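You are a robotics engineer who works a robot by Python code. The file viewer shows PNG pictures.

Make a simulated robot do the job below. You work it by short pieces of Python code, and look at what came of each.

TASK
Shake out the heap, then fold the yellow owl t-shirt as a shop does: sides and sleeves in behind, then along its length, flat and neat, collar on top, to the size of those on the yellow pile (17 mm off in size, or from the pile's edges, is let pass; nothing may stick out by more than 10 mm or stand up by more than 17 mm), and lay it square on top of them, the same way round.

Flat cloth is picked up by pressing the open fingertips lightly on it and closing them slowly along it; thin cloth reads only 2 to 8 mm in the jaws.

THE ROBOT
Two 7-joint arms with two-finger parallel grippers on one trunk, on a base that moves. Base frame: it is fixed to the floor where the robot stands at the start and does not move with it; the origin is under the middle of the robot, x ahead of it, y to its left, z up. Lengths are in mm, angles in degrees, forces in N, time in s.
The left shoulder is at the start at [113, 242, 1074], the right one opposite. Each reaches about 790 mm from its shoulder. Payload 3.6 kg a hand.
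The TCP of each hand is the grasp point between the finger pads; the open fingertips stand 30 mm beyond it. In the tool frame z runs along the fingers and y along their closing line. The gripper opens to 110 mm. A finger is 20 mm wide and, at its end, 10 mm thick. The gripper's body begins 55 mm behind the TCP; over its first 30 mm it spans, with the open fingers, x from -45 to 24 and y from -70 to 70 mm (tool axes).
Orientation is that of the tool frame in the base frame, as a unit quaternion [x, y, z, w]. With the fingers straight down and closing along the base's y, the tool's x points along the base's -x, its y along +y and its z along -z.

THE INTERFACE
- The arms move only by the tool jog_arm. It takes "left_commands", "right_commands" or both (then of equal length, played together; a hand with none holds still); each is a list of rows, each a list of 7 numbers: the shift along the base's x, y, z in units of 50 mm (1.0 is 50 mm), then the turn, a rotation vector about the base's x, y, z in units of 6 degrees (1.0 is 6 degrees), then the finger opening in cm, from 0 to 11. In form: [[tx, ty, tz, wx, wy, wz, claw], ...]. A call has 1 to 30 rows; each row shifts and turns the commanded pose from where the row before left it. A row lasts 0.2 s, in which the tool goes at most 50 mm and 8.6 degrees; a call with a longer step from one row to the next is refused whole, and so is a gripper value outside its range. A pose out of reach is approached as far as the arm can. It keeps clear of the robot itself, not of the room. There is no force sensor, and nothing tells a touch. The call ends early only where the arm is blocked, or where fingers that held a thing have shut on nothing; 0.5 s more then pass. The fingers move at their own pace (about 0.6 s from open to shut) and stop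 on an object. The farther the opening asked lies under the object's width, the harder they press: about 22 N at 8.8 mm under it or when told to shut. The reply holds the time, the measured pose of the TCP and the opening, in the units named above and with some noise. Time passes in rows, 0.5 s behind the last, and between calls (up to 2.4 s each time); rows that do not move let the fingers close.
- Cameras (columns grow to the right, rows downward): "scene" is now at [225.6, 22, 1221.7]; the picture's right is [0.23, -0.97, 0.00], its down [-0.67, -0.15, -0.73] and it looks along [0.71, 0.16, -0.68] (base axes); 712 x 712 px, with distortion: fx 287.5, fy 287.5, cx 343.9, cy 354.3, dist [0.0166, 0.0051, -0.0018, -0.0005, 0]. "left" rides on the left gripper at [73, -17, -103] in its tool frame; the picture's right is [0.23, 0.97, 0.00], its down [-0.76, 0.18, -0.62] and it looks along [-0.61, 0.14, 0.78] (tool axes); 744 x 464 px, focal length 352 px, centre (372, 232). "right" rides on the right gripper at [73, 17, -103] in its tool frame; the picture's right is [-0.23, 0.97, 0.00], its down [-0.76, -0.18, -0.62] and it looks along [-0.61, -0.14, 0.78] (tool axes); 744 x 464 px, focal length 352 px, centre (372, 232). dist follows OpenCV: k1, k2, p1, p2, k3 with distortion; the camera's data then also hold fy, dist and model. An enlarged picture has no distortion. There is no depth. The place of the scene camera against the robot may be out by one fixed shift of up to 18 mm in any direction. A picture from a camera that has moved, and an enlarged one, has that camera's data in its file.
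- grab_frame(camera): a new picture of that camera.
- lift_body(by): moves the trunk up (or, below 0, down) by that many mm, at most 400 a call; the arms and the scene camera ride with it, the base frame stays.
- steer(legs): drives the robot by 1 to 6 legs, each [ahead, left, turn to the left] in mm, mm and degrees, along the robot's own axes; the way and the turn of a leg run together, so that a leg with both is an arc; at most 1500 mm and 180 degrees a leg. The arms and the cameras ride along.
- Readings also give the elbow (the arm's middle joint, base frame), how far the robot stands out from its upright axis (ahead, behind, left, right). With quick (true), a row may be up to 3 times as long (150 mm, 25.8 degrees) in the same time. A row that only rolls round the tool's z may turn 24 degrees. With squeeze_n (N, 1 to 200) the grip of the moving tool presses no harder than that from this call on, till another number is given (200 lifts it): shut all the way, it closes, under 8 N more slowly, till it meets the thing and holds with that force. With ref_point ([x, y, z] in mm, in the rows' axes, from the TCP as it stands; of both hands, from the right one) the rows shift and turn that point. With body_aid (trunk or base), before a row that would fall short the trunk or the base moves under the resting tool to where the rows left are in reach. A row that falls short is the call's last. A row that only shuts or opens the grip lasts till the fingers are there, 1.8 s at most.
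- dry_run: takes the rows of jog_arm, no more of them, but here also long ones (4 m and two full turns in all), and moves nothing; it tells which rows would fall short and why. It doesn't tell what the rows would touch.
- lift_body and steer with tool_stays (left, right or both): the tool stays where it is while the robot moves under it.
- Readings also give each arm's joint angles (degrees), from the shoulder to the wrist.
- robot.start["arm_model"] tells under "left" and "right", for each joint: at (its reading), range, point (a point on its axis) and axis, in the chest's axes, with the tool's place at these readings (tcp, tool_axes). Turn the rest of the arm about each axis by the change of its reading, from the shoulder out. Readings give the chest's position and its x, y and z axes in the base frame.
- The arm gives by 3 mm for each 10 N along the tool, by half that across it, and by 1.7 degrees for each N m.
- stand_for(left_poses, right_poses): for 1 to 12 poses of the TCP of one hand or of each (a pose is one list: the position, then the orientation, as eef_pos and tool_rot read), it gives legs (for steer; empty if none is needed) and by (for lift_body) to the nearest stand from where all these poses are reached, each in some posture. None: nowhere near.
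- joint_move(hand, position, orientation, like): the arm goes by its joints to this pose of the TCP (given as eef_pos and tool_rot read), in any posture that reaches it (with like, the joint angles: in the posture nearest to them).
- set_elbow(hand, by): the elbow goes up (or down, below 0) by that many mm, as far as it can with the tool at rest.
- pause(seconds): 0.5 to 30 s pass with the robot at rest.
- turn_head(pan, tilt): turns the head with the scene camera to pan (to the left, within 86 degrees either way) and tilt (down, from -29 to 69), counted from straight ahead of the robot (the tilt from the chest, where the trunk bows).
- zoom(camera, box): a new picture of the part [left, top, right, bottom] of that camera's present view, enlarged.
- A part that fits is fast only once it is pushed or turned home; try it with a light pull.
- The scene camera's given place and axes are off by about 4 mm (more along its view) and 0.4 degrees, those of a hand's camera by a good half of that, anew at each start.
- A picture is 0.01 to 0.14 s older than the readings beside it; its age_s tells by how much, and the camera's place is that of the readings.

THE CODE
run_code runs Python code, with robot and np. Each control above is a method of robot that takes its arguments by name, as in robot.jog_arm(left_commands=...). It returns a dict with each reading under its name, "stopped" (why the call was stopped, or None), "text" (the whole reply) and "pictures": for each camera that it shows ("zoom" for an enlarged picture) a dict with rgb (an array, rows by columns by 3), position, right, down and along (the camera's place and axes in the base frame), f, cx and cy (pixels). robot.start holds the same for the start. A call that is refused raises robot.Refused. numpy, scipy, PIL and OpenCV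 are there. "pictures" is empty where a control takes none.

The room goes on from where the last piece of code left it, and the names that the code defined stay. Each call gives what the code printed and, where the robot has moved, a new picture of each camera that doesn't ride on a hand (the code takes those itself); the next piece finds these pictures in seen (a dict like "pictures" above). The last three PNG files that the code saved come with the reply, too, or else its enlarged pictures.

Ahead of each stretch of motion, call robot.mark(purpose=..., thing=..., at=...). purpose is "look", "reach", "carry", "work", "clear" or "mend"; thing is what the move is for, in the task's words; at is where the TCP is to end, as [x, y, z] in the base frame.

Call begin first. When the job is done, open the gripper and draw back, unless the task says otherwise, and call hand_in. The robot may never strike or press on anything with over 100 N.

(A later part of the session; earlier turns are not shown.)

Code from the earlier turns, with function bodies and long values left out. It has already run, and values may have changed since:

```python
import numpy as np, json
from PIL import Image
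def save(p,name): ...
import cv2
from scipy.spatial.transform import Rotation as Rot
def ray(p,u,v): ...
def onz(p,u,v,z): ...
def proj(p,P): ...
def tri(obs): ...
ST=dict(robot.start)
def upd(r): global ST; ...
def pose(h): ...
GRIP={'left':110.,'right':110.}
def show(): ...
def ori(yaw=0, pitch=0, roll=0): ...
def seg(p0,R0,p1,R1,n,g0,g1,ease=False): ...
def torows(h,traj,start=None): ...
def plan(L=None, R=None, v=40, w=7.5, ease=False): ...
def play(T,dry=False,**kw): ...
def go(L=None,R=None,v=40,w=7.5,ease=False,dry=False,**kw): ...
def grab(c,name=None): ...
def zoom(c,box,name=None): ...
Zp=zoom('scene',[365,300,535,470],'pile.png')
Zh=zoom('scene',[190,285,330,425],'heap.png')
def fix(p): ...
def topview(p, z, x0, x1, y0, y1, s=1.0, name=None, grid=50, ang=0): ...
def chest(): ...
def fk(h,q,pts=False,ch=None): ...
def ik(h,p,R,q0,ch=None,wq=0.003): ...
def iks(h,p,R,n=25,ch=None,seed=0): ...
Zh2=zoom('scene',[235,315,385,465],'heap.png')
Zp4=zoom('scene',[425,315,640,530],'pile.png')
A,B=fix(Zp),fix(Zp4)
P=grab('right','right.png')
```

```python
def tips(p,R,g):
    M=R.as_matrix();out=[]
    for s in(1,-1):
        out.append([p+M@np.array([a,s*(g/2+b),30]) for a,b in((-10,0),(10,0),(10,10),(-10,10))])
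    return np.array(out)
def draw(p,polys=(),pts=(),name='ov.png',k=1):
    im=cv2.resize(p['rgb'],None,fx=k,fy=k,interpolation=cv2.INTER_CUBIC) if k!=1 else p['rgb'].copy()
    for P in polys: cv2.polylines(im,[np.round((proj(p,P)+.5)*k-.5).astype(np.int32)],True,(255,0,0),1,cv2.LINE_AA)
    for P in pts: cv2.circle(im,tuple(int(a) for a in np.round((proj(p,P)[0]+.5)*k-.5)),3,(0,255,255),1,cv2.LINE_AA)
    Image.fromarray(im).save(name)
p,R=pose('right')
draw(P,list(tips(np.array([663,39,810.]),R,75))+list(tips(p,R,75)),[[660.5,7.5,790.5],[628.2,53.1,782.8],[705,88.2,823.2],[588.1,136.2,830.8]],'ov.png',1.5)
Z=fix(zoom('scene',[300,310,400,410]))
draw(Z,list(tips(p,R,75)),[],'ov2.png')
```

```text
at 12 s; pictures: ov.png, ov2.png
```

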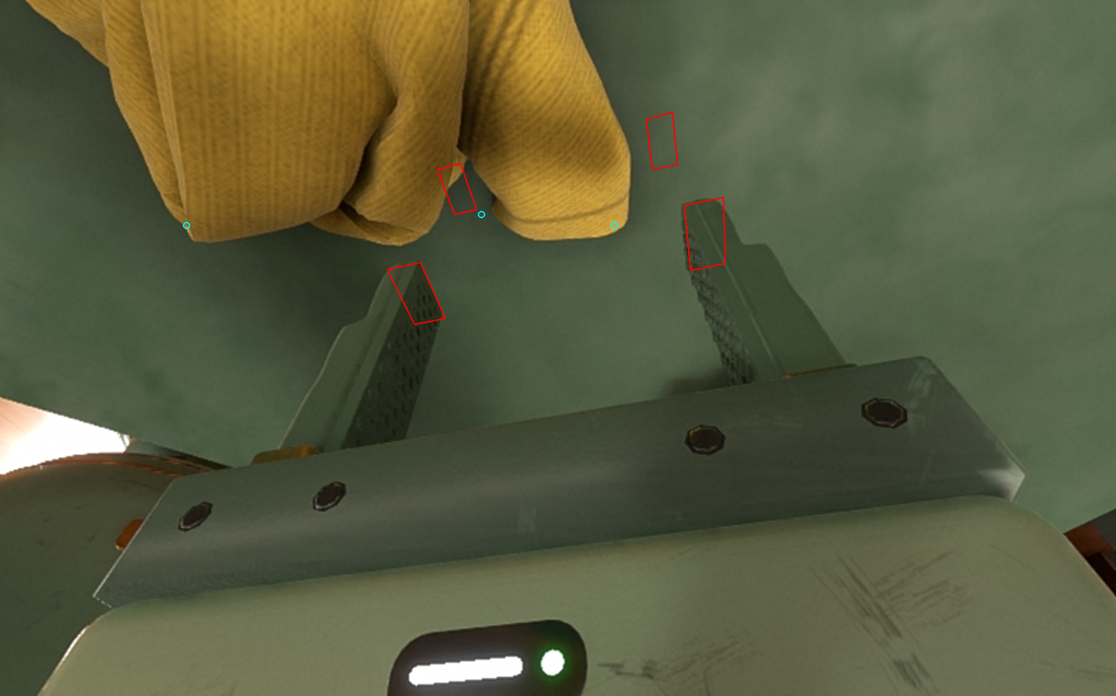

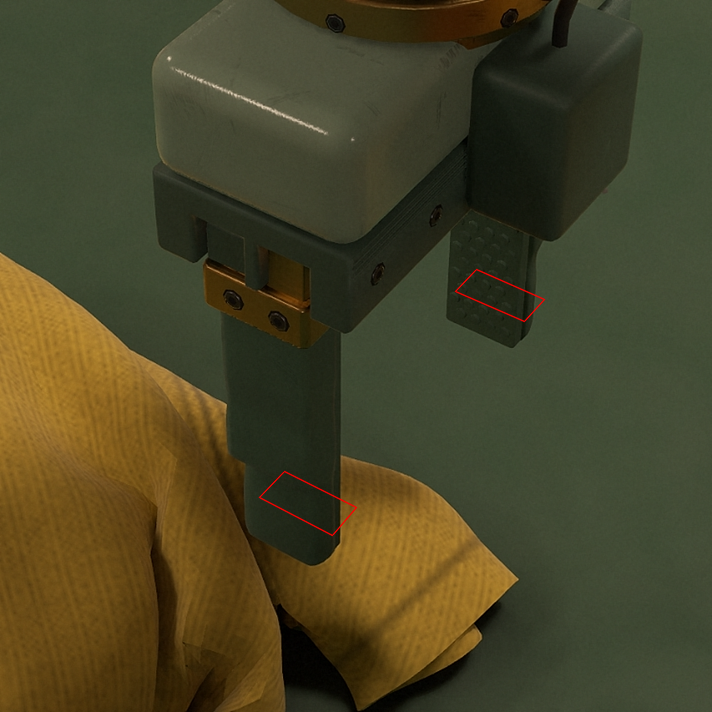

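```python
P_a=P;Z_a=Z;pose_a=pose('right')
r=go(R=[([667,36,830],ori(-130),74),([667,36,808],ori(-130),74,3)]);show()
P_b=grab('right','right.png');Z_b=fix(zoom('scene',[300,340,400,440],'z.png'));pose_b=pose('right')
```

```text
right off target by [-0.1  0.   6.9]
left [ 461.4  406.8 1065.9] z [ 0.01  0.   -1.  ] y [-0.01  1.    0.  ] w 110.0 elb [236.1, 587.0, 1266.9] q [17.1, 125.9, 21.8, 128.8, 163.0, -101.0, 74.8]
right [666.9  36.  814.9] z [ 0.    0.01 -1.  ] y [ 0.76 -0.65 -0.01] w 74.4 elb [519.0, -210.0, 1056.9] q [102.6, 17.5, -99.3, 81.8, -119.1, 94.6, -13.7]
t 13.0 base [100.8, 102.3, -0.4] chest [194.0, 99.5, 1080.0] head [-5.0, 43.1]
at 13 s; pictures: scene, right.png, z.png
```

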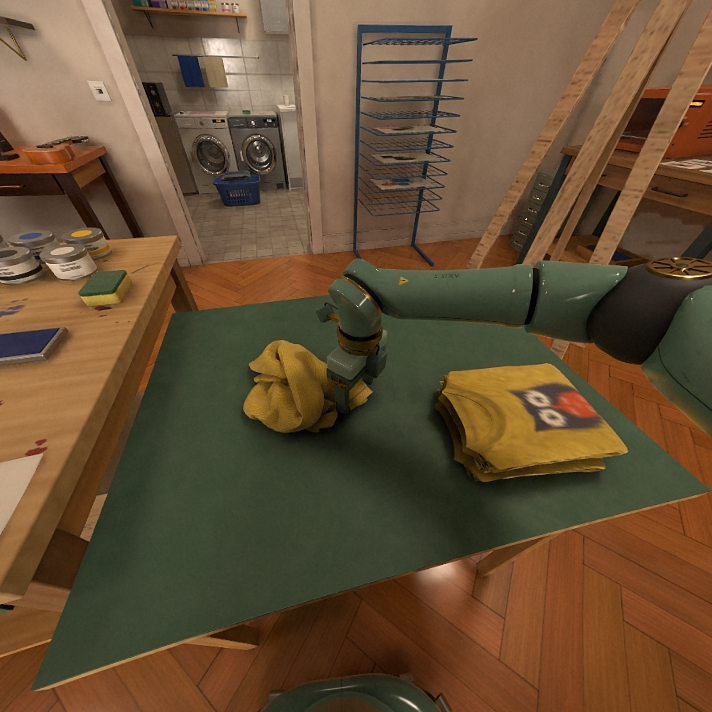

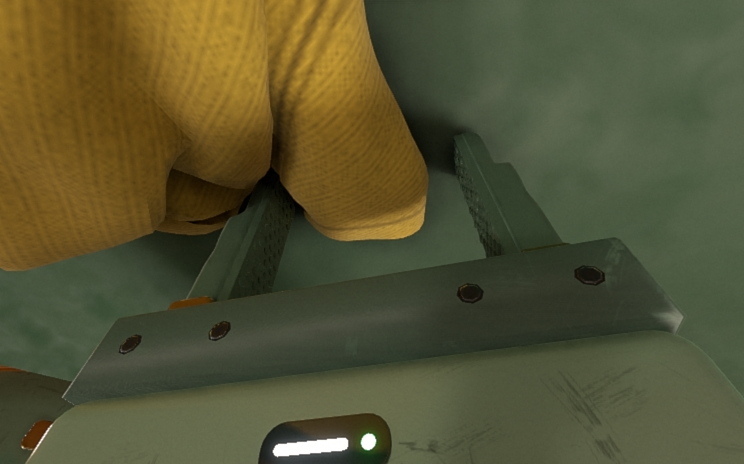

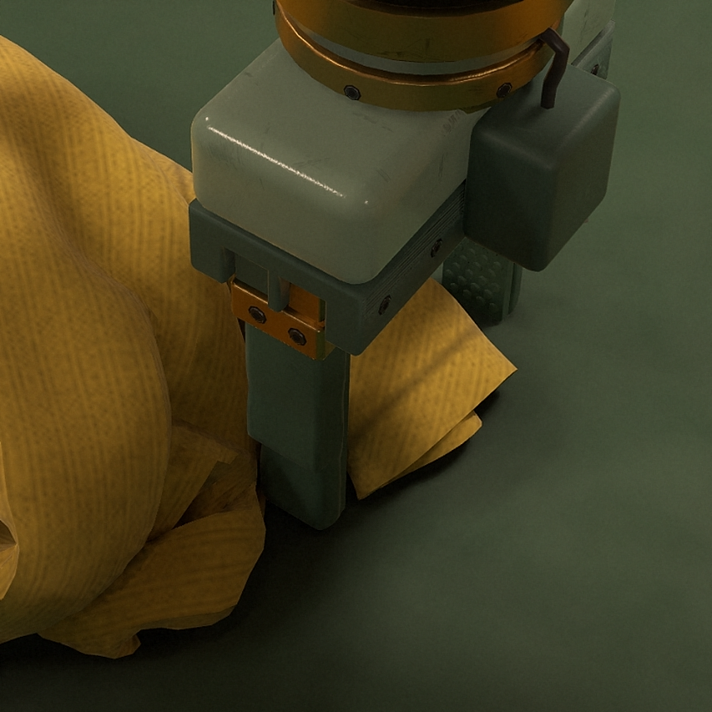

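```python
ZT=785.;SH=np.array([-4.,-0.6,-6.])
rows=[[0,0,7/50,0,0,0,7.4]]+[[0,0,0,0,0,0,g] for g in(6,4.5,3,1.5,0,0)]
r=upd(robot.jog_arm(right_commands=rows));GRIP['right']=0;show()
P=grab('right','right.png')
```

```text
left [ 462.1  406.7 1066. ] z [ 0.  0. -1.] y [-0.01  1.    0.  ] w 110.0 elb [235.1, 587.0, 1267.0] q [17.2, 125.9, 21.8, 128.8, 163.1, -101.1, 74.8]
right [666.4  35.5 816. ] z [ 0.    0.01 -1.  ] y [ 0.76 -0.65 -0.  ] w 6.8 elb [519.0, -209.9, 1058.0] q [102.9, 17.5, -99.5, 82.2, -119.1, 94.8, -13.5]
t 20.9 base [100.8, 102.3, -0.4] chest [195.3, 99.3, 1079.6] head [-5.1, 43.1]
at 21 s; pictures: scene, right.png
```

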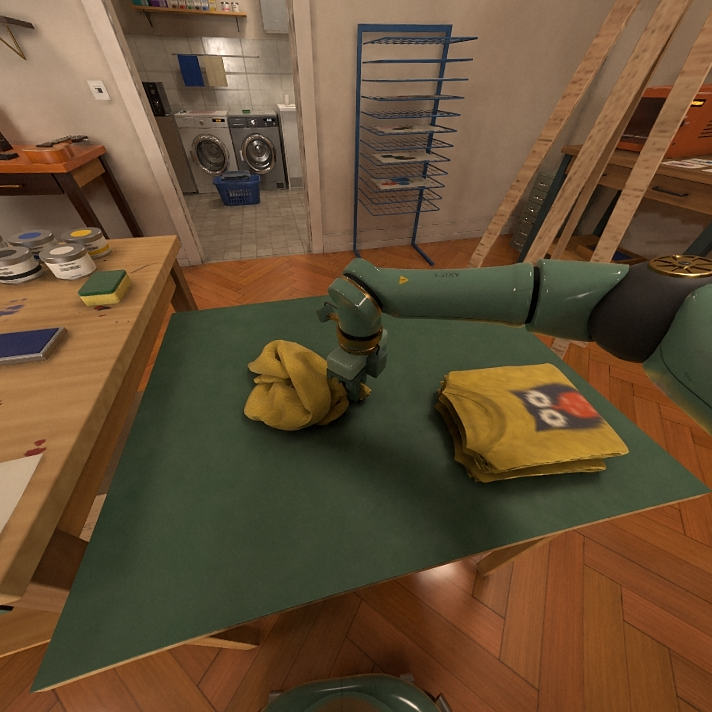

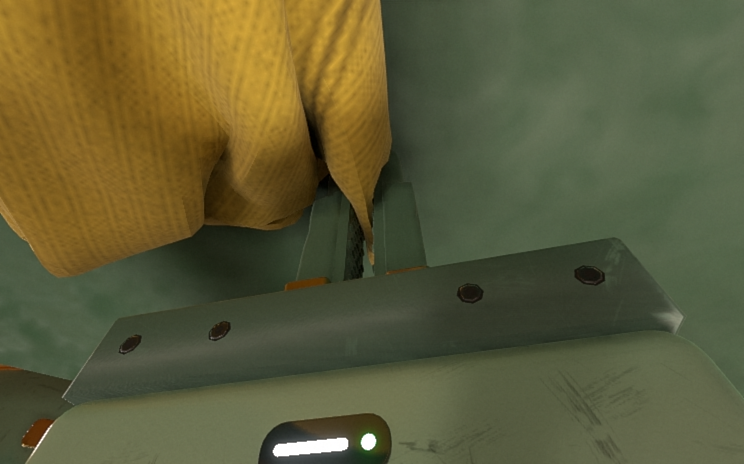

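```python
CMD={'left':pose('left'),'right':(np.array([667,36,815.]),ori(-130))}
def sync(*hs):
    for h in hs or('left','right'): CMD[h]=pose(h)
def torows(h,traj,start=None):
    p,R=start or CMD[h];rows=[]
    for q,Q,g in traj:
        rows.append(list((np.array(q)-p)/50)+list(np.degrees((Q*R.inv()).as_rotvec())/6)+[float(np.clip(g,0,110))/10]);p,R=np.array(q,float),Q
    return [[float(x) for x in r] for r in rows]
def plan(L=None,R=None,v=40,w=7.5,ease=False):
    hs={h:W for h,W in(('left',L),('right',R)) if W}
    cur={h:(*CMD[h],GRIP[h]) for h in hs};T={h:[] for h in hs}
    for k in range(max(len(W) for W in hs.values())):
        n=1;nx={}
        for h,W in hs.items():
            wp=W[k] if k<len(W) and W[k] is not None else (None,None,None)
            p0,R0,g0=cur[h]
            p1=p0 if wp[0] is None else np.array(wp[0],float);R1=R0 if wp[1] is None else wp[1];g1=g0 if wp[2] is None else wp[2]
            nx[h]=(p1,R1,g1);e=1.29 if ease else 1
            n=max(n,int(np.ceil(e*np.linalg.norm(p1-p0)/v-1e-6)),int(np.ceil(e*np.degrees((R1*R0.inv()).magnitude())/w-1e-6)),wp[3] if len(wp)>3 else 1)
        for h in hs:
            T[h]+=seg(cur[h][0],cur[h][1],nx[h][0],nx[h][1],n,cur[h][2],nx[h][2],ease);cur[h]=nx[h]
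    return T
def play(T,dry=False,**kw):
    rows={h:torows(h,t) for h,t in T.items()}
    n=len(next(iter(rows.values())))
    if dry:
        if n>30:
            k=int(np.ceil(n/30));rows={h:torows(h,t[::-1][::k][::-1]) for h,t in T.items()}
        r=robot.dry_run(**{h+'_commands':x for h,x in rows.items()});print('dry:',r['text']);return 'every row is in reach' in r['text'] and 'short' not in r['text']
    for i in range(0,n,30):
        r=upd(robot.jog_arm(**{h+'_commands':x[i:i+30] for h,x in rows.items()},**kw))
        for h in T:
            e=T[h][min(i+30,n)-1];GRIP[h]=e[2];CMD[h]=(e[0],e[1])
        if r.get('stopped') or 'out of reach' in r['text'] or 'blocked' in r['text']:
            print(r['text']);sync(*T);r['bad']=True;break
    for h in T:
        e=pose(h)[0]-T[h][-1][0]
        if np.linalg.norm(e)>2.5: print(h,'off target by',e.round(1))
    return r
def safe(T,**kw):
    if not play(T,dry=True): raise RuntimeError('dry run falls short')
    r=play(T,**kw)
    if r.get('bad'): raise RuntimeError('move ended early')
    return r
def tilt(R,az,deg):
    # lean the fingers by deg toward azimuth az
    a=np.radians(az);return Rot.from_rotvec(np.radians(deg)*np.array([np.sin(a),-np.cos(a),0]))*R
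for az,dg,yw in((50,55,-130),(80,55,-100),(60,70,-120),(90,70,-90)):
    Rt=tilt(ori(yw),az,dg);print(Rt.as_matrix()[:,2].round(2))
    go(R=[([665,90,950],ori(-130),0),([640,120,1400],Rt,0)],dry=True)
```

```text
[ 0.53  0.63 -0.57]
dry: every row is in reach
[ 0.14  0.81 -0.57]
dry: every row is in reach
[ 0.47  0.81 -0.34]
dry: every row is in reach
[ 0.    0.94 -0.34]
dry: every row is in reach
at 21 s; pictures: scene
```

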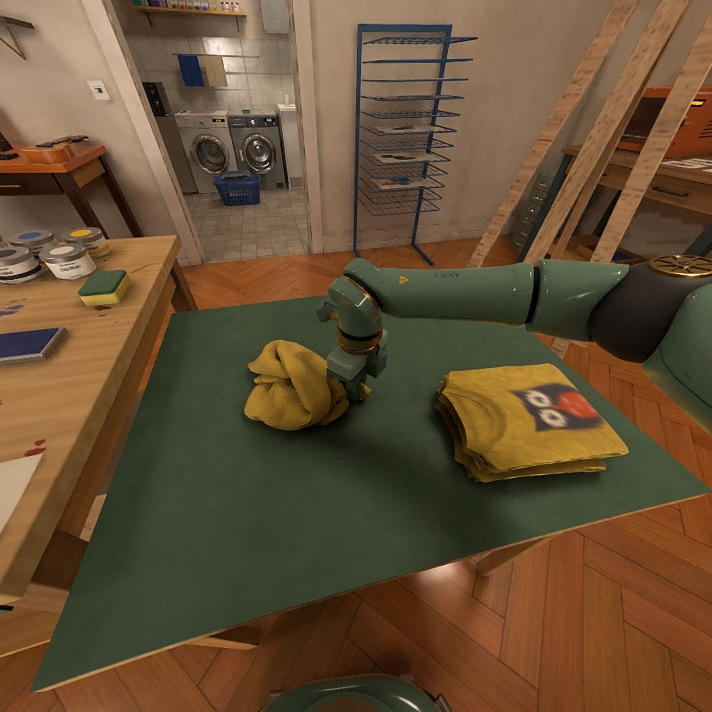

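```python
Rt=tilt(ori(-110),70,55)
robot.mark(purpose='work',thing='heap: lift and shake out',at=[640,120,1400])
r=safe(plan(R=[([665,80,950],ori(-130),0),([640,120,1400],Rt,0)],v=40))
r=upd(robot.turn_head(pan=0,tilt=20));show()
```

```text
dry: every row is in reach
left [ 462.2  406.7 1065.9] z [ 0.  0. -1.] y [-0.01  1.    0.  ] w 110.0 elb [235.1, 587.0, 1267.0] q [17.4, 126.0, 21.8, 128.8, 163.3, -101.2, 74.9]
right [ 640.   119.5 1399.9] z [ 0.28  0.77 -0.57] y [ 0.94 -0.34 -0.  ] w 6.8 elb [442.0, -146.9, 1289.1] q [146.0, 5.5, -63.2, 39.7, -95.4, 103.9, -46.4]
t 25.9 base [100.8, 102.3, -0.4] chest [195.6, 99.4, 1078.9] head [0.0, 19.9]
at 26 s; pictures: scene
```

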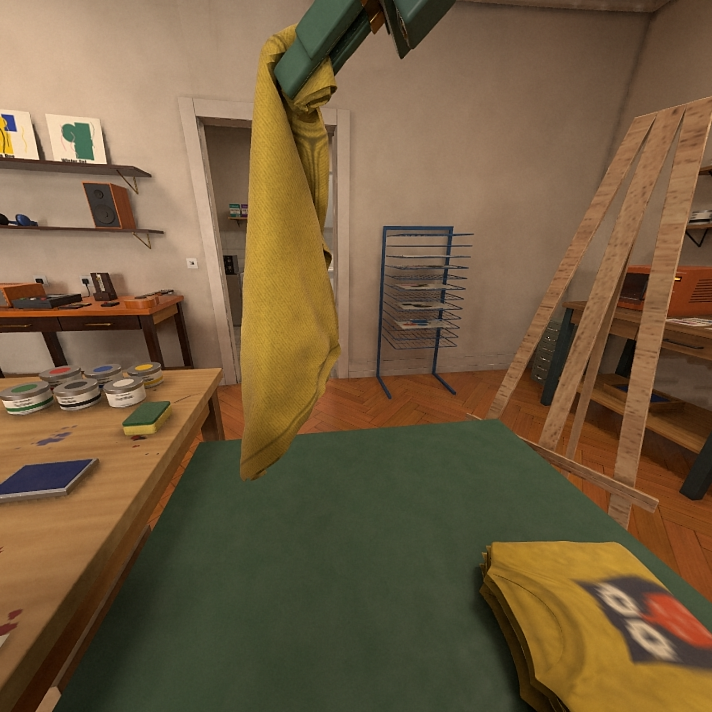

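```python
Za=fix(zoom('scene',[170,10,430,270],'a.png'));Zb=fix(zoom('scene',[170,235,430,495],'b.png'))
P=grab('left','left.png')
```

```text
at 27 s; pictures: a.png, b.png, left.png
```

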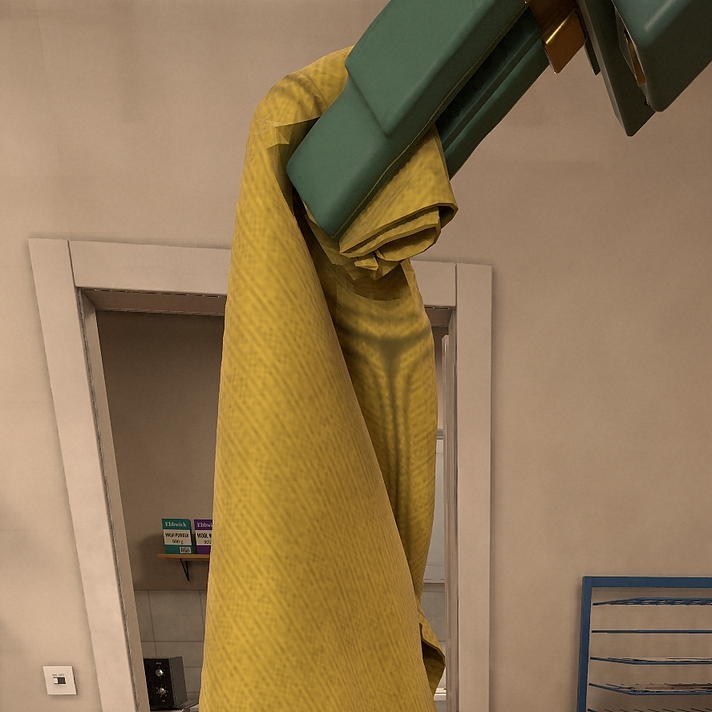

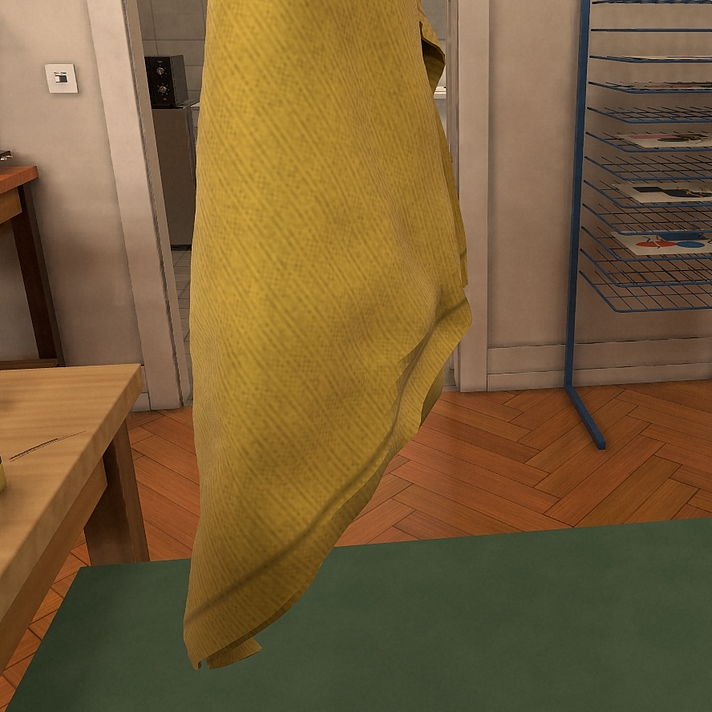

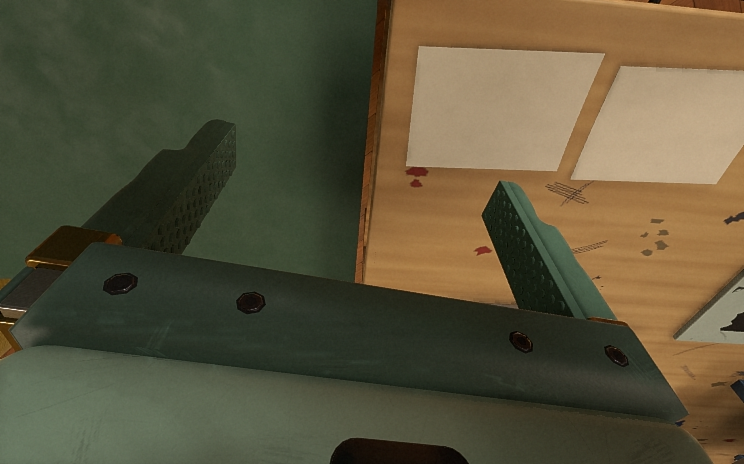

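```python
Rt2=tilt(ori(-205),-25,45)
T=plan(R=[([630,55,1340],Rt2,0)],v=40,w=7.5,ease=True)
robot.mark(purpose='work',thing='t-shirt: turn and shake out',at=[630,55,1340])
r=safe(T)
p,R=CMD['right']
T={'right':[(p+np.array([0,0,dz]),R,0) for dz in(-60,10,-60,10,-60,0)]}
r=safe(T,quick=True)
r=upd(robot.pause(seconds=1.5));show()
Za=fix(zoom('scene',[250,60,510,320],'a.png'));Zb=fix(zoom('scene',[250,280,510,540],'b.png'))
```

```text
dry: every row is in reach
dry: every row is in reach
right off target by [ 1.7 -1.7 -1.3]
left [ 462.3  406.7 1065.9] z [ 0.  0. -1.] y [-0.01  1.    0.  ] w 110.0 elb [235.1, 587.2, 1266.0] q [17.6, 126.0, 21.8, 128.7, 163.5, -101.3, 74.9]
right [ 629.6   54.7 1340.8] z [ 0.64 -0.3  -0.7 ] y [-0.43 -0.9  -0.  ] w 6.5 elb [375.1, -108.0, 1340.0] q [165.2, -1.3, -102.0, 55.5, -127.0, 131.5, 23.9]
t 34.5 base [100.8, 102.3, -0.4] chest [196.0, 99.7, 1078.1] head [0.0, 19.9]
at 35 s; pictures: scene, a.png, b.png
```

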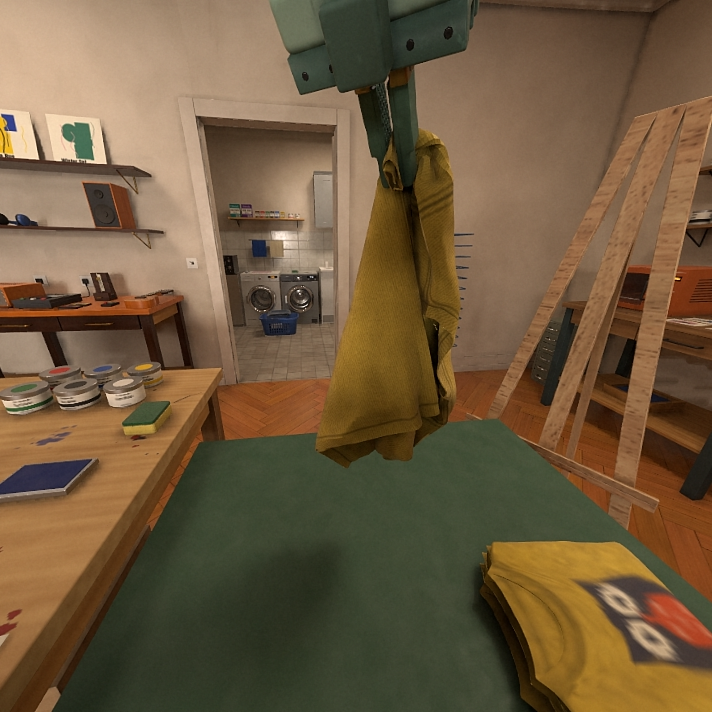

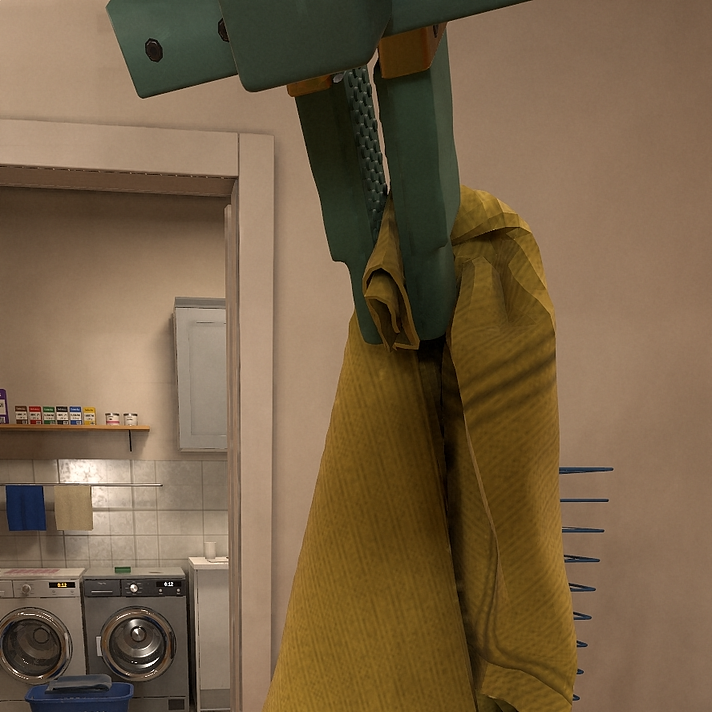

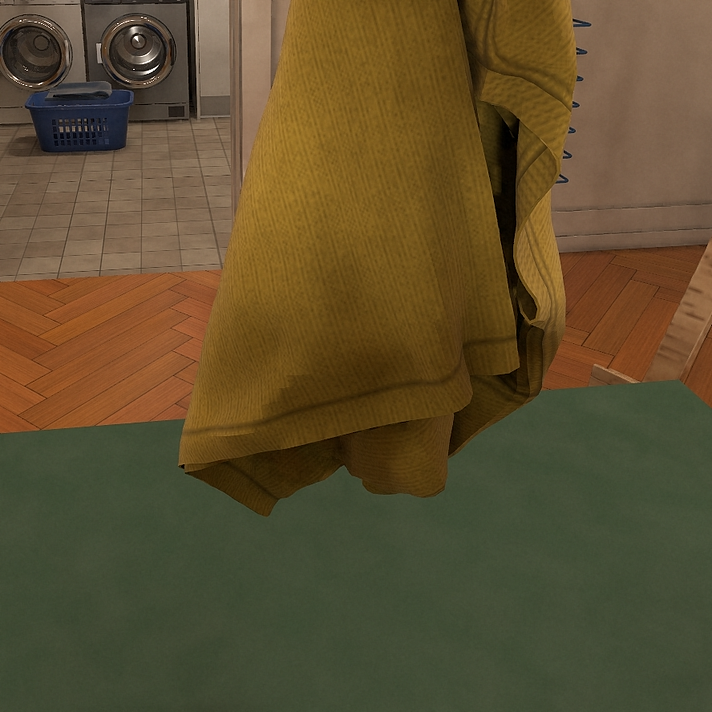

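```python
P=grab('right','right.png');print({k:v for k,v in P.items() if k!='rgb'})
Zc=fix(zoom('scene',[345,345,470,470],'c.png'))
```

```text
{'position': array([ 603.6,   47.8, 1465.3]), 'right': array([-0.5619, -0.8109, -0.1635]), 'down': array([-0.8077,  0.5805, -0.1034]), 'along': array([ 0.1787,  0.074 , -0.9811]), 'f': 351.8, 'cx': 372.0, 'cy': 232.0, 'age_s': 0.03}
at 35 s; pictures: right.png, c.png
```

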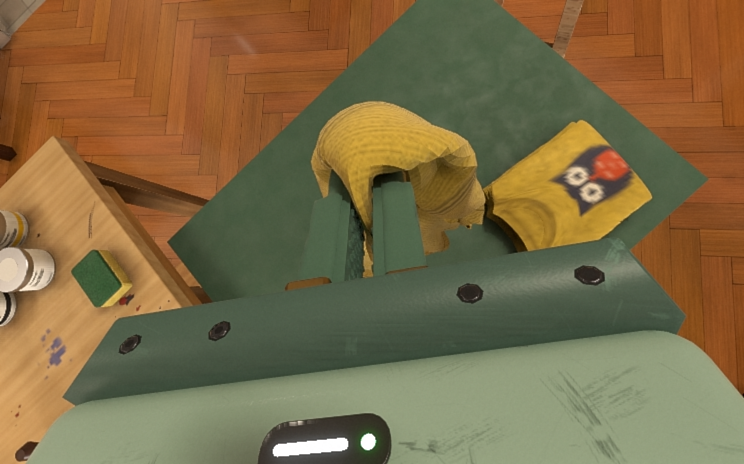

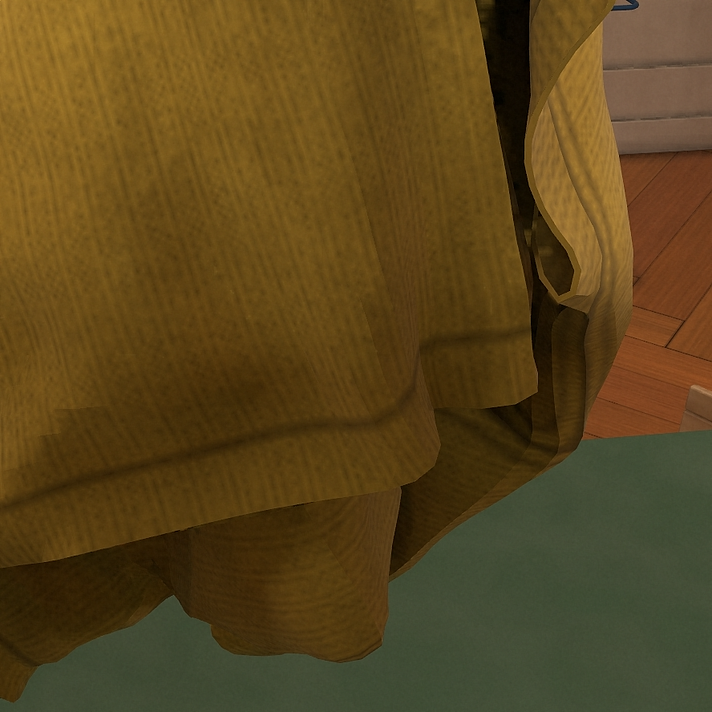

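```python
Rm=tilt(ori(-110),20,42);Rt3=tilt(ori(-10),30,40)
T=plan(R=[([625,55,1335],Rm,0),([620,55,1330],Rt3,0)],v=40,w=8.3)
robot.mark(purpose='work',thing='t-shirt: turn its second sleeve to the left hand',at=[620,55,1330])
r=safe(T)
r=upd(robot.pause(seconds=1.0));show()
Za=fix(zoom('scene',[230,60,490,320],'a.png'));Zb=fix(zoom('scene',[230,280,490,540],'b.png'))
```

```text
dry: every row is in reach
left [ 462.3  406.7 1065.9] z [ 0.  0. -1.] y [-0.01  1.    0.  ] w 110.0 elb [235.1, 587.2, 1266.0] q [17.6, 126.0, 21.8, 128.7, 163.5, -101.3, 74.9]
right [ 619.8   54.5 1329.8] z [ 0.55  0.33 -0.77] y [0.05 0.91 0.42] w 6.2 elb [397.0, -218.0, 1315.9] q [157.9, 19.2, -89.0, 71.8, -97.8, 103.4, -141.5]
t 40.8 base [100.8, 102.3, -0.4] chest [196.0, 99.6, 1078.1] head [0.0, 19.9]
at 41 s; pictures: scene, a.png, b.png
```

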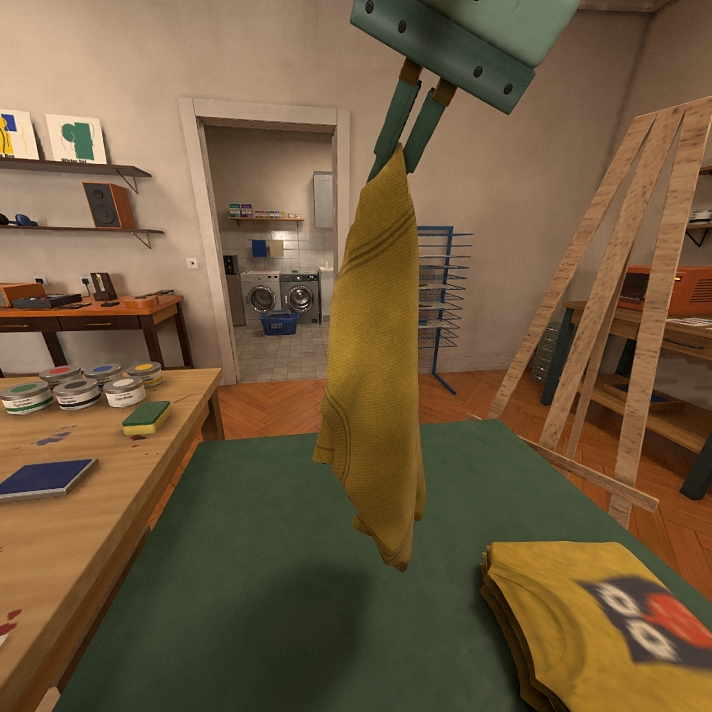

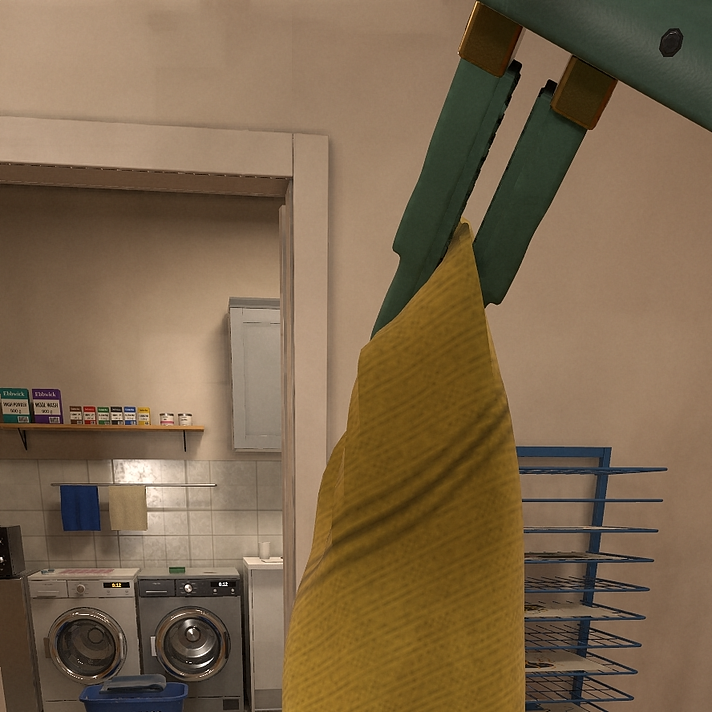

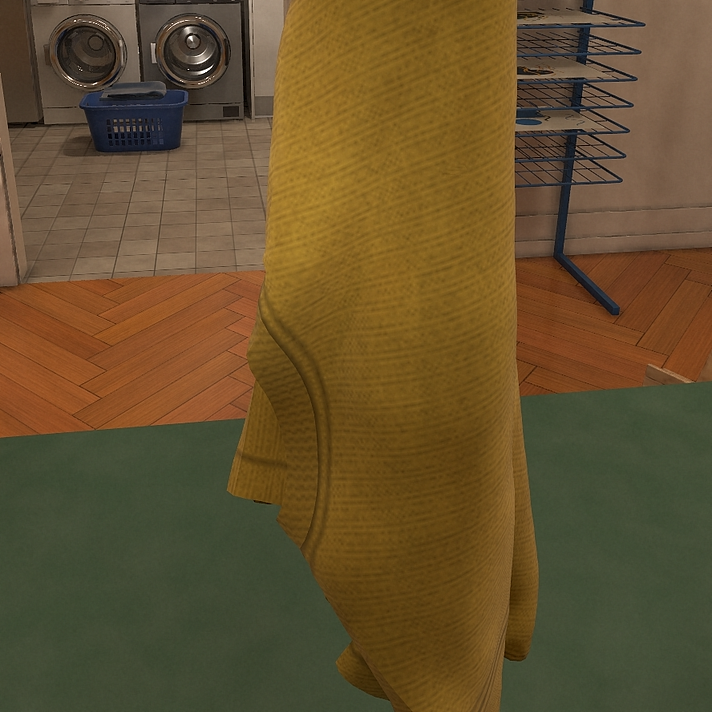

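```python
Zc=fix(zoom('scene',[310,440,460,590],'c.png'))
P=grab('right','right.png');print({k:v for k,v in P.items() if k!='rgb'})
```

```text
{'position': array([ 504.1,   55.6, 1380.9]), 'right': array([0.2347, 0.8234, 0.5167]), 'down': array([ 0.2809, -0.5664,  0.7748]), 'along': array([ 0.9306, -0.0367, -0.3642]), 'f': 351.8, 'cx': 372.0, 'cy': 232.0, 'age_s': 0.042}
at 43 s; pictures: c.png, right.png
```

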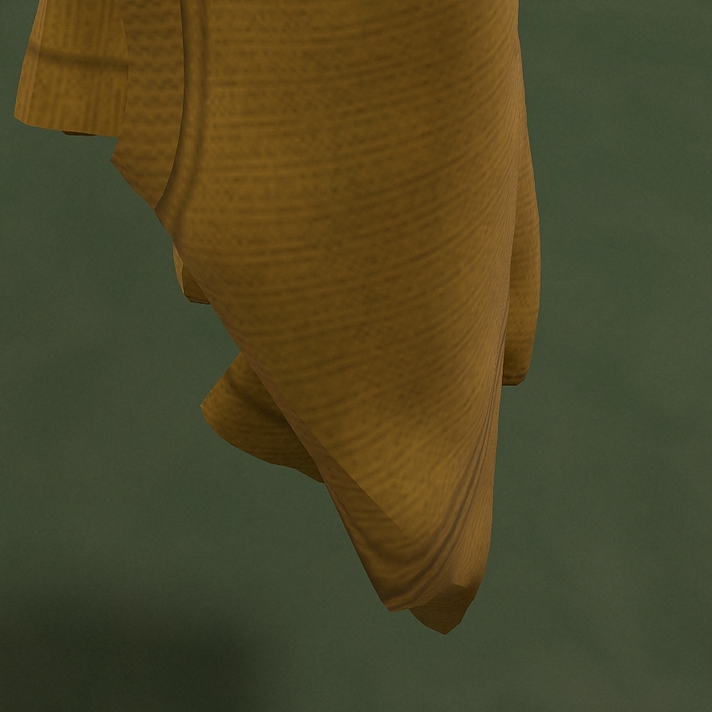

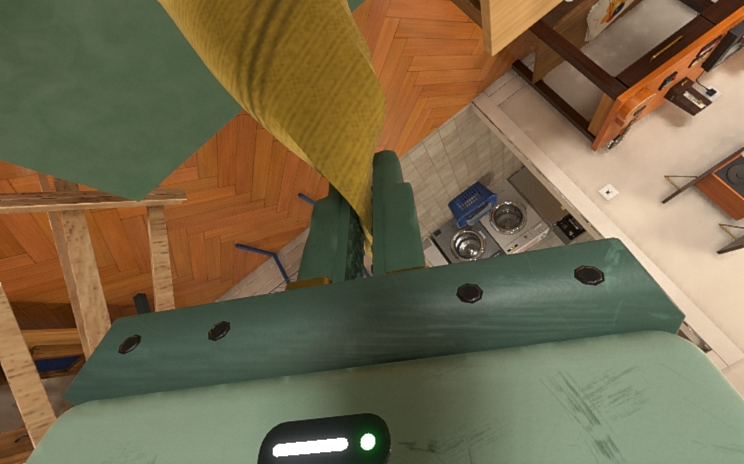

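```python
sync('left')
o,d=ray(Zc,390,600);print([ (o+d*(x-o[0])/d[0]).round() for x in(540,560,580,600)])
o,d=ray(Zc,203,405);print([ (o+d*(x-o[0])/d[0]).round() for x in(580,620,660,700)])
for az,dg in((-70,78),(-55,78),(-85,78)):
    Rl=tilt(ori(az+180),az,dg)
    p=np.array([590,45,0])-190*np.array([np.cos(np.radians(az)),np.sin(np.radians(az)),0])+[0,0,980]
    print(az,p.round());go(L=[(p,Rl,70)],dry=True)
    for m,q,e in iks('left',p,Rl,14)[:5]: print(round(m),q.round(),e.round())
```

```text
[array([540.,  49., 959.]), array([560.,  44., 929.]), array([580.,  39., 899.]), array([600.,  34., 869.])]
[array([580.,  87., 966.]), array([620.,  86., 918.]), array([660.,  84., 869.]), array([700.,  82., 820.])]
-70 [525. 224. 980.]
dry: left hand would fall short: row 1, 2, 3, 4, 5, 6, 7, 8, 9, 10, 11, 12 (row 1: joint 5 at its end (1 is at the shoulder); short by 6.0 mm and 4.0 degrees; another posture of the arm reaches the last pose; with body_aid the robot looks for a place from which the rows are in reach)
3 [ 76.  78. -71. 141. -69.  15. -41.] [ 303.  640. 1035.]
3 [ 64.  76. -59. 141. -75.  18. -37.] [ 300.  638. 1020.]
3 [ 53.  74. -47. 141. -81.  22. -35.] [ 297.  635. 1003.]
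3 [ 29.  58. -15. 141. -98.  46. -34.] [285. 600. 911.]
3 [ 31.  62. -19. 141. -95.  40. -33.] [286. 611. 930.]
-55 [481. 201. 980.]
dry: left hand would fall short: row 1, 2, 3, 4, 5, 6, 7, 8, 9 (row 1: joint 5 at its end (1 is at the shoulder); short by 7.0 mm and 4.0 degrees; the last pose is in reach with the trunk moved by 100.0 mm; with body_aid the robot looks for a place from which the rows are in reach)
-85 [573. 234. 980.]
dry: left hand would fall short: row 1, 2, 3, 4, 5, 6, 7, 8, 9, 10, 11, 12, 13, 14, 15, 16 (row 1: joint 5 at its end (1 is at the shoulder); short by 7.0 mm and 4.0 degrees; another posture of the arm reaches the last pose; with body_aid the robot looks for a place from which the rows are in reach)
25 [ 71.  66. -60. 119. -50.  46. -79.] [ 346.  617. 1002.]
25 [ 65.  65. -52. 119. -55.  49. -76.] [345. 613. 987.]
25 [ 58.  62. -43. 119. -61.  52. -73.] [343. 607. 968.]
25 [ 44.  50. -22. 119. -81.  68. -66.] [341. 571. 902.]
25 [ 41.  45. -17. 119. -87.  74. -65.] [341. 556. 883.]
at 43 s; pictures: scene
```

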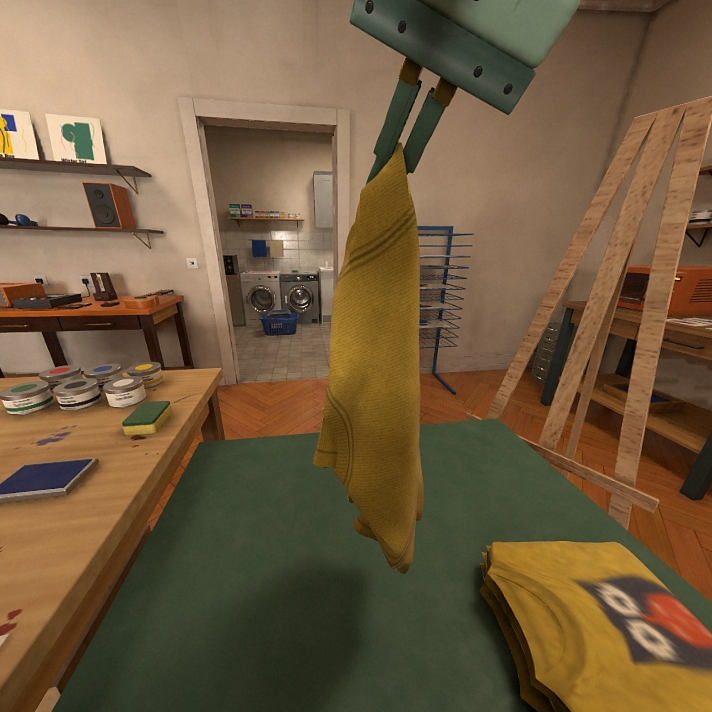

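```python
Rl=tilt(ori(95),-85,75);pl=np.array([590,250,1000.])
q1,e=ik('left',pl,Rl,[80,66,-68,119,-48,46,-80]);print(q1.round(),e)
q0=np.array(ST['left_joint angles'])
for s in np.linspace(0,1,11):
    p,M,P=fk('left',q0+s*(q1-q0),True);print(round(s,1),p.round(),M[:,2].round(2),'wrist',P[5].round(),'elb',P[3].round())
```

```text
[ 82.  68. -67. 115. -48.  51. -79.] 3.0427671030192995e-05
0.0 [ 462.  407. 1066.] [ 0.  0. -1.] wrist [ 461.  406. 1257.] elb [ 235.  587. 1266.]
0.1 [ 520.  440. 1067.] [ 0.31 -0.04 -0.95] wrist [ 461.  448. 1247.] elb [ 219.  608. 1238.]
0.2 [ 574.  473. 1077.] [ 0.59 -0.05 -0.8 ] wrist [ 462.  484. 1230.] elb [ 210.  625. 1207.]
0.3 [ 618.  498. 1095.] [ 0.8  -0.07 -0.59] wrist [ 466.  511. 1207.] elb [ 208.  638. 1174.]
0.4 [ 650.  507. 1114.] [ 0.93 -0.12 -0.35] wrist [ 473.  529. 1181.] elb [ 212.  647. 1141.]
0.5 [ 670.  494. 1130.] [ 0.97 -0.22 -0.12] wrist [ 486.  536. 1152.] elb [ 224.  652. 1110.]
0.6 [ 676.  459. 1137.] [ 0.92 -0.39  0.06] wrist [ 502.  533. 1124.] elb [ 242.  653. 1082.]
0.7 [ 669.  406. 1130.] [ 0.79 -0.6   0.16] wrist [ 520.  519. 1099.] elb [ 265.  650. 1059.]
0.8 [ 650.  345. 1104.] [ 0.58 -0.8   0.14] wrist [ 539.  497. 1078.] elb [ 292.  643. 1042.]
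0.9 [ 621.  288. 1060.] [ 0.33 -0.94 -0.01] wrist [ 558.  468. 1062.] elb [ 322.  633. 1032.]
1.0 [ 590.  250. 1000.] [ 0.08 -0.96 -0.26] wrist [ 574.  433. 1049.] elb [ 353.  619. 1028.]
at 43 s; pictures: none, as the robot has not moved
```

```python
robot.mark(purpose='reach',thing='second sleeve of the t-shirt',at=list(map(float,pl)))
r=upd(robot.joint_move(hand='left',position=[float(a) for a in pl],orientation=[float(a) for a in Rl.as_quat()],like=[float(a) for a in q1]));show();sync('left')
PL=grab('left','left.png');Zc=fix(zoom('scene',[310,440,460,590],'c.png'))
```

```text
left [ 590.   249.6 1000. ] z [ 0.09 -0.96 -0.26] y [-1.   -0.09 -0.  ] w 110.0 elb [352.0, 617.9, 1022.8] q [79.8, 67.3, -64.4, 115.5, -49.8, 51.1, -78.1]
right [ 619.9   54.5 1329.8] z [ 0.55  0.33 -0.77] y [0.05 0.91 0.42] w 6.2 elb [397.0, -218.0, 1315.9] q [157.9, 19.2, -89.0, 71.8, -97.8, 103.4, -141.4]
t 48.2 base [100.8, 102.3, -0.4] chest [195.9, 99.6, 1078.4] head [0.0, 19.9]
at 48 s; pictures: scene, left.png, c.png
```

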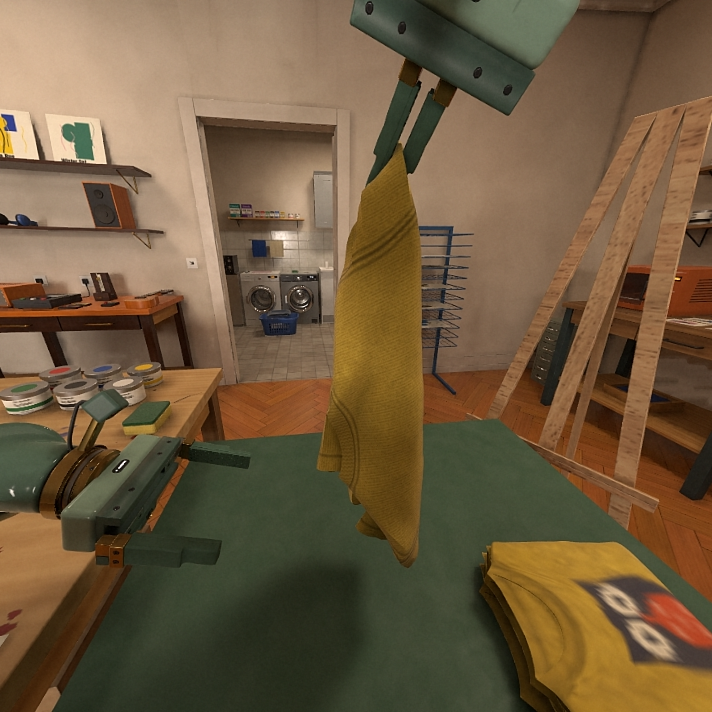

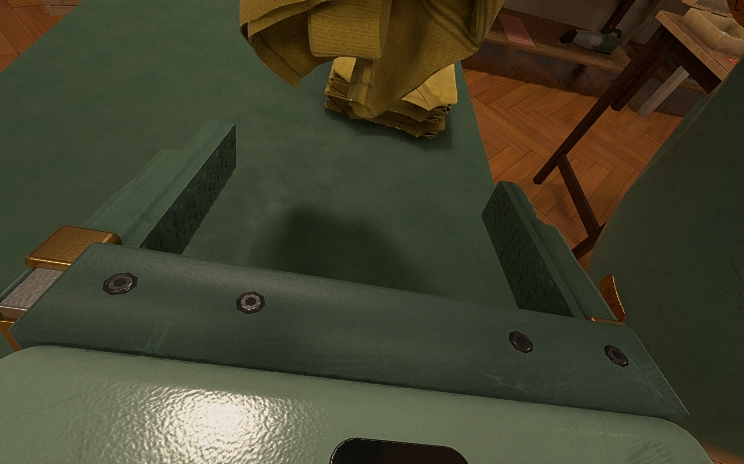

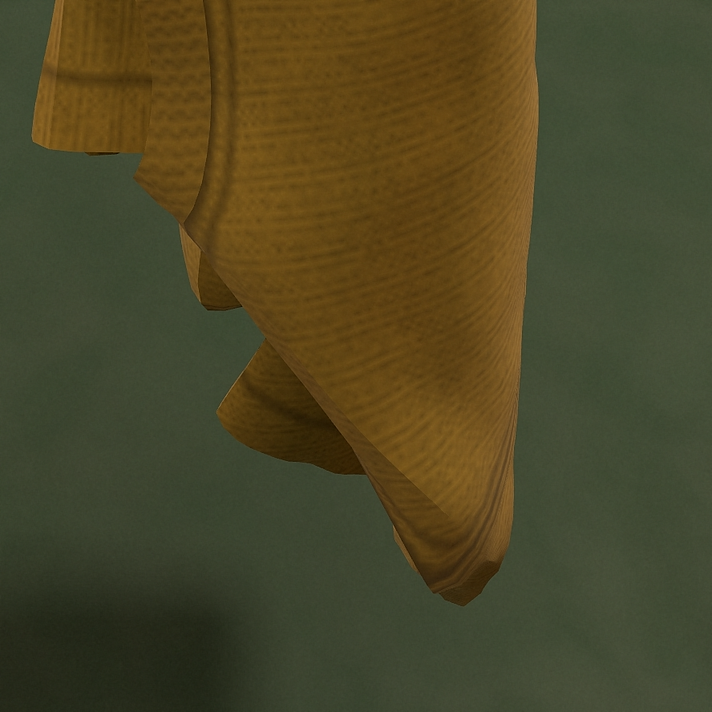

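```python
ZL=zoom('left',[230,0,510,175],'zl.png');print(ZL['rgb'].shape)
Zc=fix(zoom('scene',[310,440,460,590],'c.png'))
```

```text
(464, 744, 3)
at 48 s; pictures: zl.png, c.png
```

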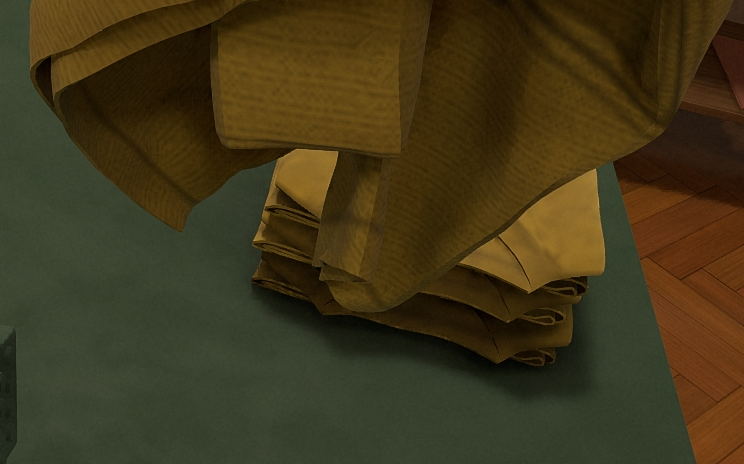

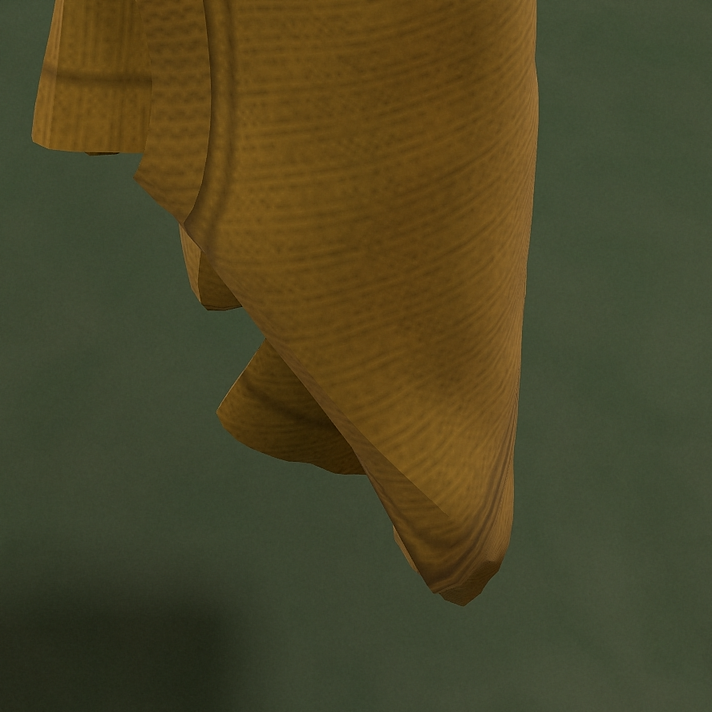

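```python
Lp={'sh':(665,125),'cufftop':(385,312),'cuff2':(335,303),'cuff3':(315,265),'hemcorner':(180,232),'fold':(220,147),'fold2':(400,156),'mid':(520,220)}
Sp={'a':(435,592),'b':(465,605),'c':(218,410),'d':(365,473),'e':(205,308),'f':(33,145),'g':(395,535),'h':(500,565)}
for k,a in Lp.items():
    print(k,[(j,list(X),e[0]) for j,b in Sp.items() for X,e in [tri([(ZL,*a),(Zc,*b)])] if e[0]<12])
```

```text
sh [('a', [np.float64(529.2), np.float64(42.2), np.float64(982.1)], 3.0), ('b', [np.float64(528.0), np.float64(36.4), np.float64(979.9)], 2.9), ('c', [np.float64(544.6), np.float64(86.9), np.float64(1003.8)], 2.8), ('d', [np.float64(538.2), np.float64(57.5), np.float64(992.9)], 3.6), ('e', [np.float64(552.0), np.float64(92.5), np.float64(1012.4)], 10.8), ('g', [np.float64(533.6), np.float64(50.6), np.float64(987.4)], 0.2), ('h', [np.float64(530.2), np.float64(30.3), np.float64(980.8)], 1.6)]
cufftop [('a', [np.float64(594.4), np.float64(23.2), np.float64(883.3)], 1.8), ('b', [np.float64(594.5), np.float64(14.9), np.float64(877.7)], 1.5), ('c', [np.float64(600.5), np.float64(84.6), np.float64(931.9)], 5.4), ('d', [np.float64(600.8), np.float64(45.2), np.float64(906.1)], 6.9), ('g', [np.float64(597.3), np.float64(35.4), np.float64(894.9)], 2.0), ('h', [np.float64(598.7), np.float64(6.2), np.float64(877.0)], 4.7)]
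cuff2 [('a', [np.float64(609.2), np.float64(18.0), np.float64(872.1)], 8.2), ('b', [np.float64(609.7), np.float64(9.1), np.float64(865.9)], 8.2), ('c', [np.float64(612.6), np.float64(82.0), np.float64(924.0)], 0.6), ('d', [np.float64(615.0), np.float64(40.7), np.float64(895.8)], 1.3), ('e', [np.float64(619.0), np.float64(89.6), np.float64(939.0)], 11.1), ('g', [np.float64(611.8), np.float64(30.6), np.float64(884.3)], 4.0), ('h', [np.float64(614.7), np.float64(-0.6), np.float64(864.3)], 1.8)]
cuff3 [('c', [np.float64(616.6), np.float64(79.9), np.float64(928.3)], 5.7), ('d', [np.float64(619.8), np.float64(38.2), np.float64(900.8)], 5.9), ('e', [np.float64(623.3), np.float64(86.9), np.float64(942.2)], 5.2), ('g', [np.float64(616.4), np.float64(28.6), np.float64(890.1)], 11.5), ('h', [np.float64(619.9), np.float64(-2.9), np.float64(870.6)], 10.1)]
hemcorner [('e', [np.float64(656.0), np.float64(81.8), np.float64(925.5)], 8.3), ('f', [np.float64(651.4), np.float64(135.3), np.float64(972.6)], 5.4)]
fold [('f', [np.float64(641.3), np.float64(132.1), np.float64(988.6)], 0.1)]
fold2 [('c', [np.float64(595.2), np.float64(80.0), np.float64(963.3)], 11.5), ('e', [np.float64(602.6), np.float64(85.8), np.float64(973.9)], 1.4), ('f', [np.float64(608.8), np.float64(132.2), np.float64(1005.9)], 9.1)]
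mid [('a', [np.float64(558.6), np.float64(33.6), np.float64(937.9)], 2.7), ('b', [np.float64(557.8), np.float64(26.7), np.float64(934.4)], 2.5), ('c', [np.float64(570.6), np.float64(85.7), np.float64(970.7)], 3.8), ('d', [np.float64(566.8), np.float64(51.8), np.float64(953.6)], 4.9), ('g', [np.float64(562.5), np.float64(43.6), np.float64(945.8)], 0.6), ('h', [np.float64(560.9), np.float64(19.4), np.float64(934.7)], 2.7)]
at 48 s; pictures: none, as the robot has not moved
```

```python
Rt4=tilt(ori(-62),20,36)
robot.mark(purpose='work',thing='t-shirt: offer its second sleeve to the left hand',at=[615,40,1332])
r=safe(plan(R=[([615,40,1332],Rt4,0,10)],ease=True))
r=upd(robot.pause(seconds=1.5));show()
ZL=zoom('left',[200,0,560,224],'zl.png')
Zc=fix(zoom('scene',[240,370,460,590],'c.png'))
```

```text
dry: every row is in reach
left [590.6 249.7 999.3] z [ 0.09 -0.96 -0.26] y [-1.   -0.09 -0.  ] w 110.0 elb [353.0, 618.1, 1023.0] q [79.8, 67.3, -64.4, 115.4, -49.8, 51.1, -78.2]
right [ 615.2   39.7 1332.3] z [ 0.55  0.2  -0.81] y [0.7  0.4  0.58] w 6.2 elb [387.1, -208.0, 1326.2] q [160.9, 17.2, -92.3, 69.2, -101.3, 111.3, -96.7]
t 52.2 base [100.8, 102.3, -0.4] chest [195.9, 99.6, 1078.4] head [0.0, 19.9]
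at 52 s; pictures: scene, zl.png, c.png
```

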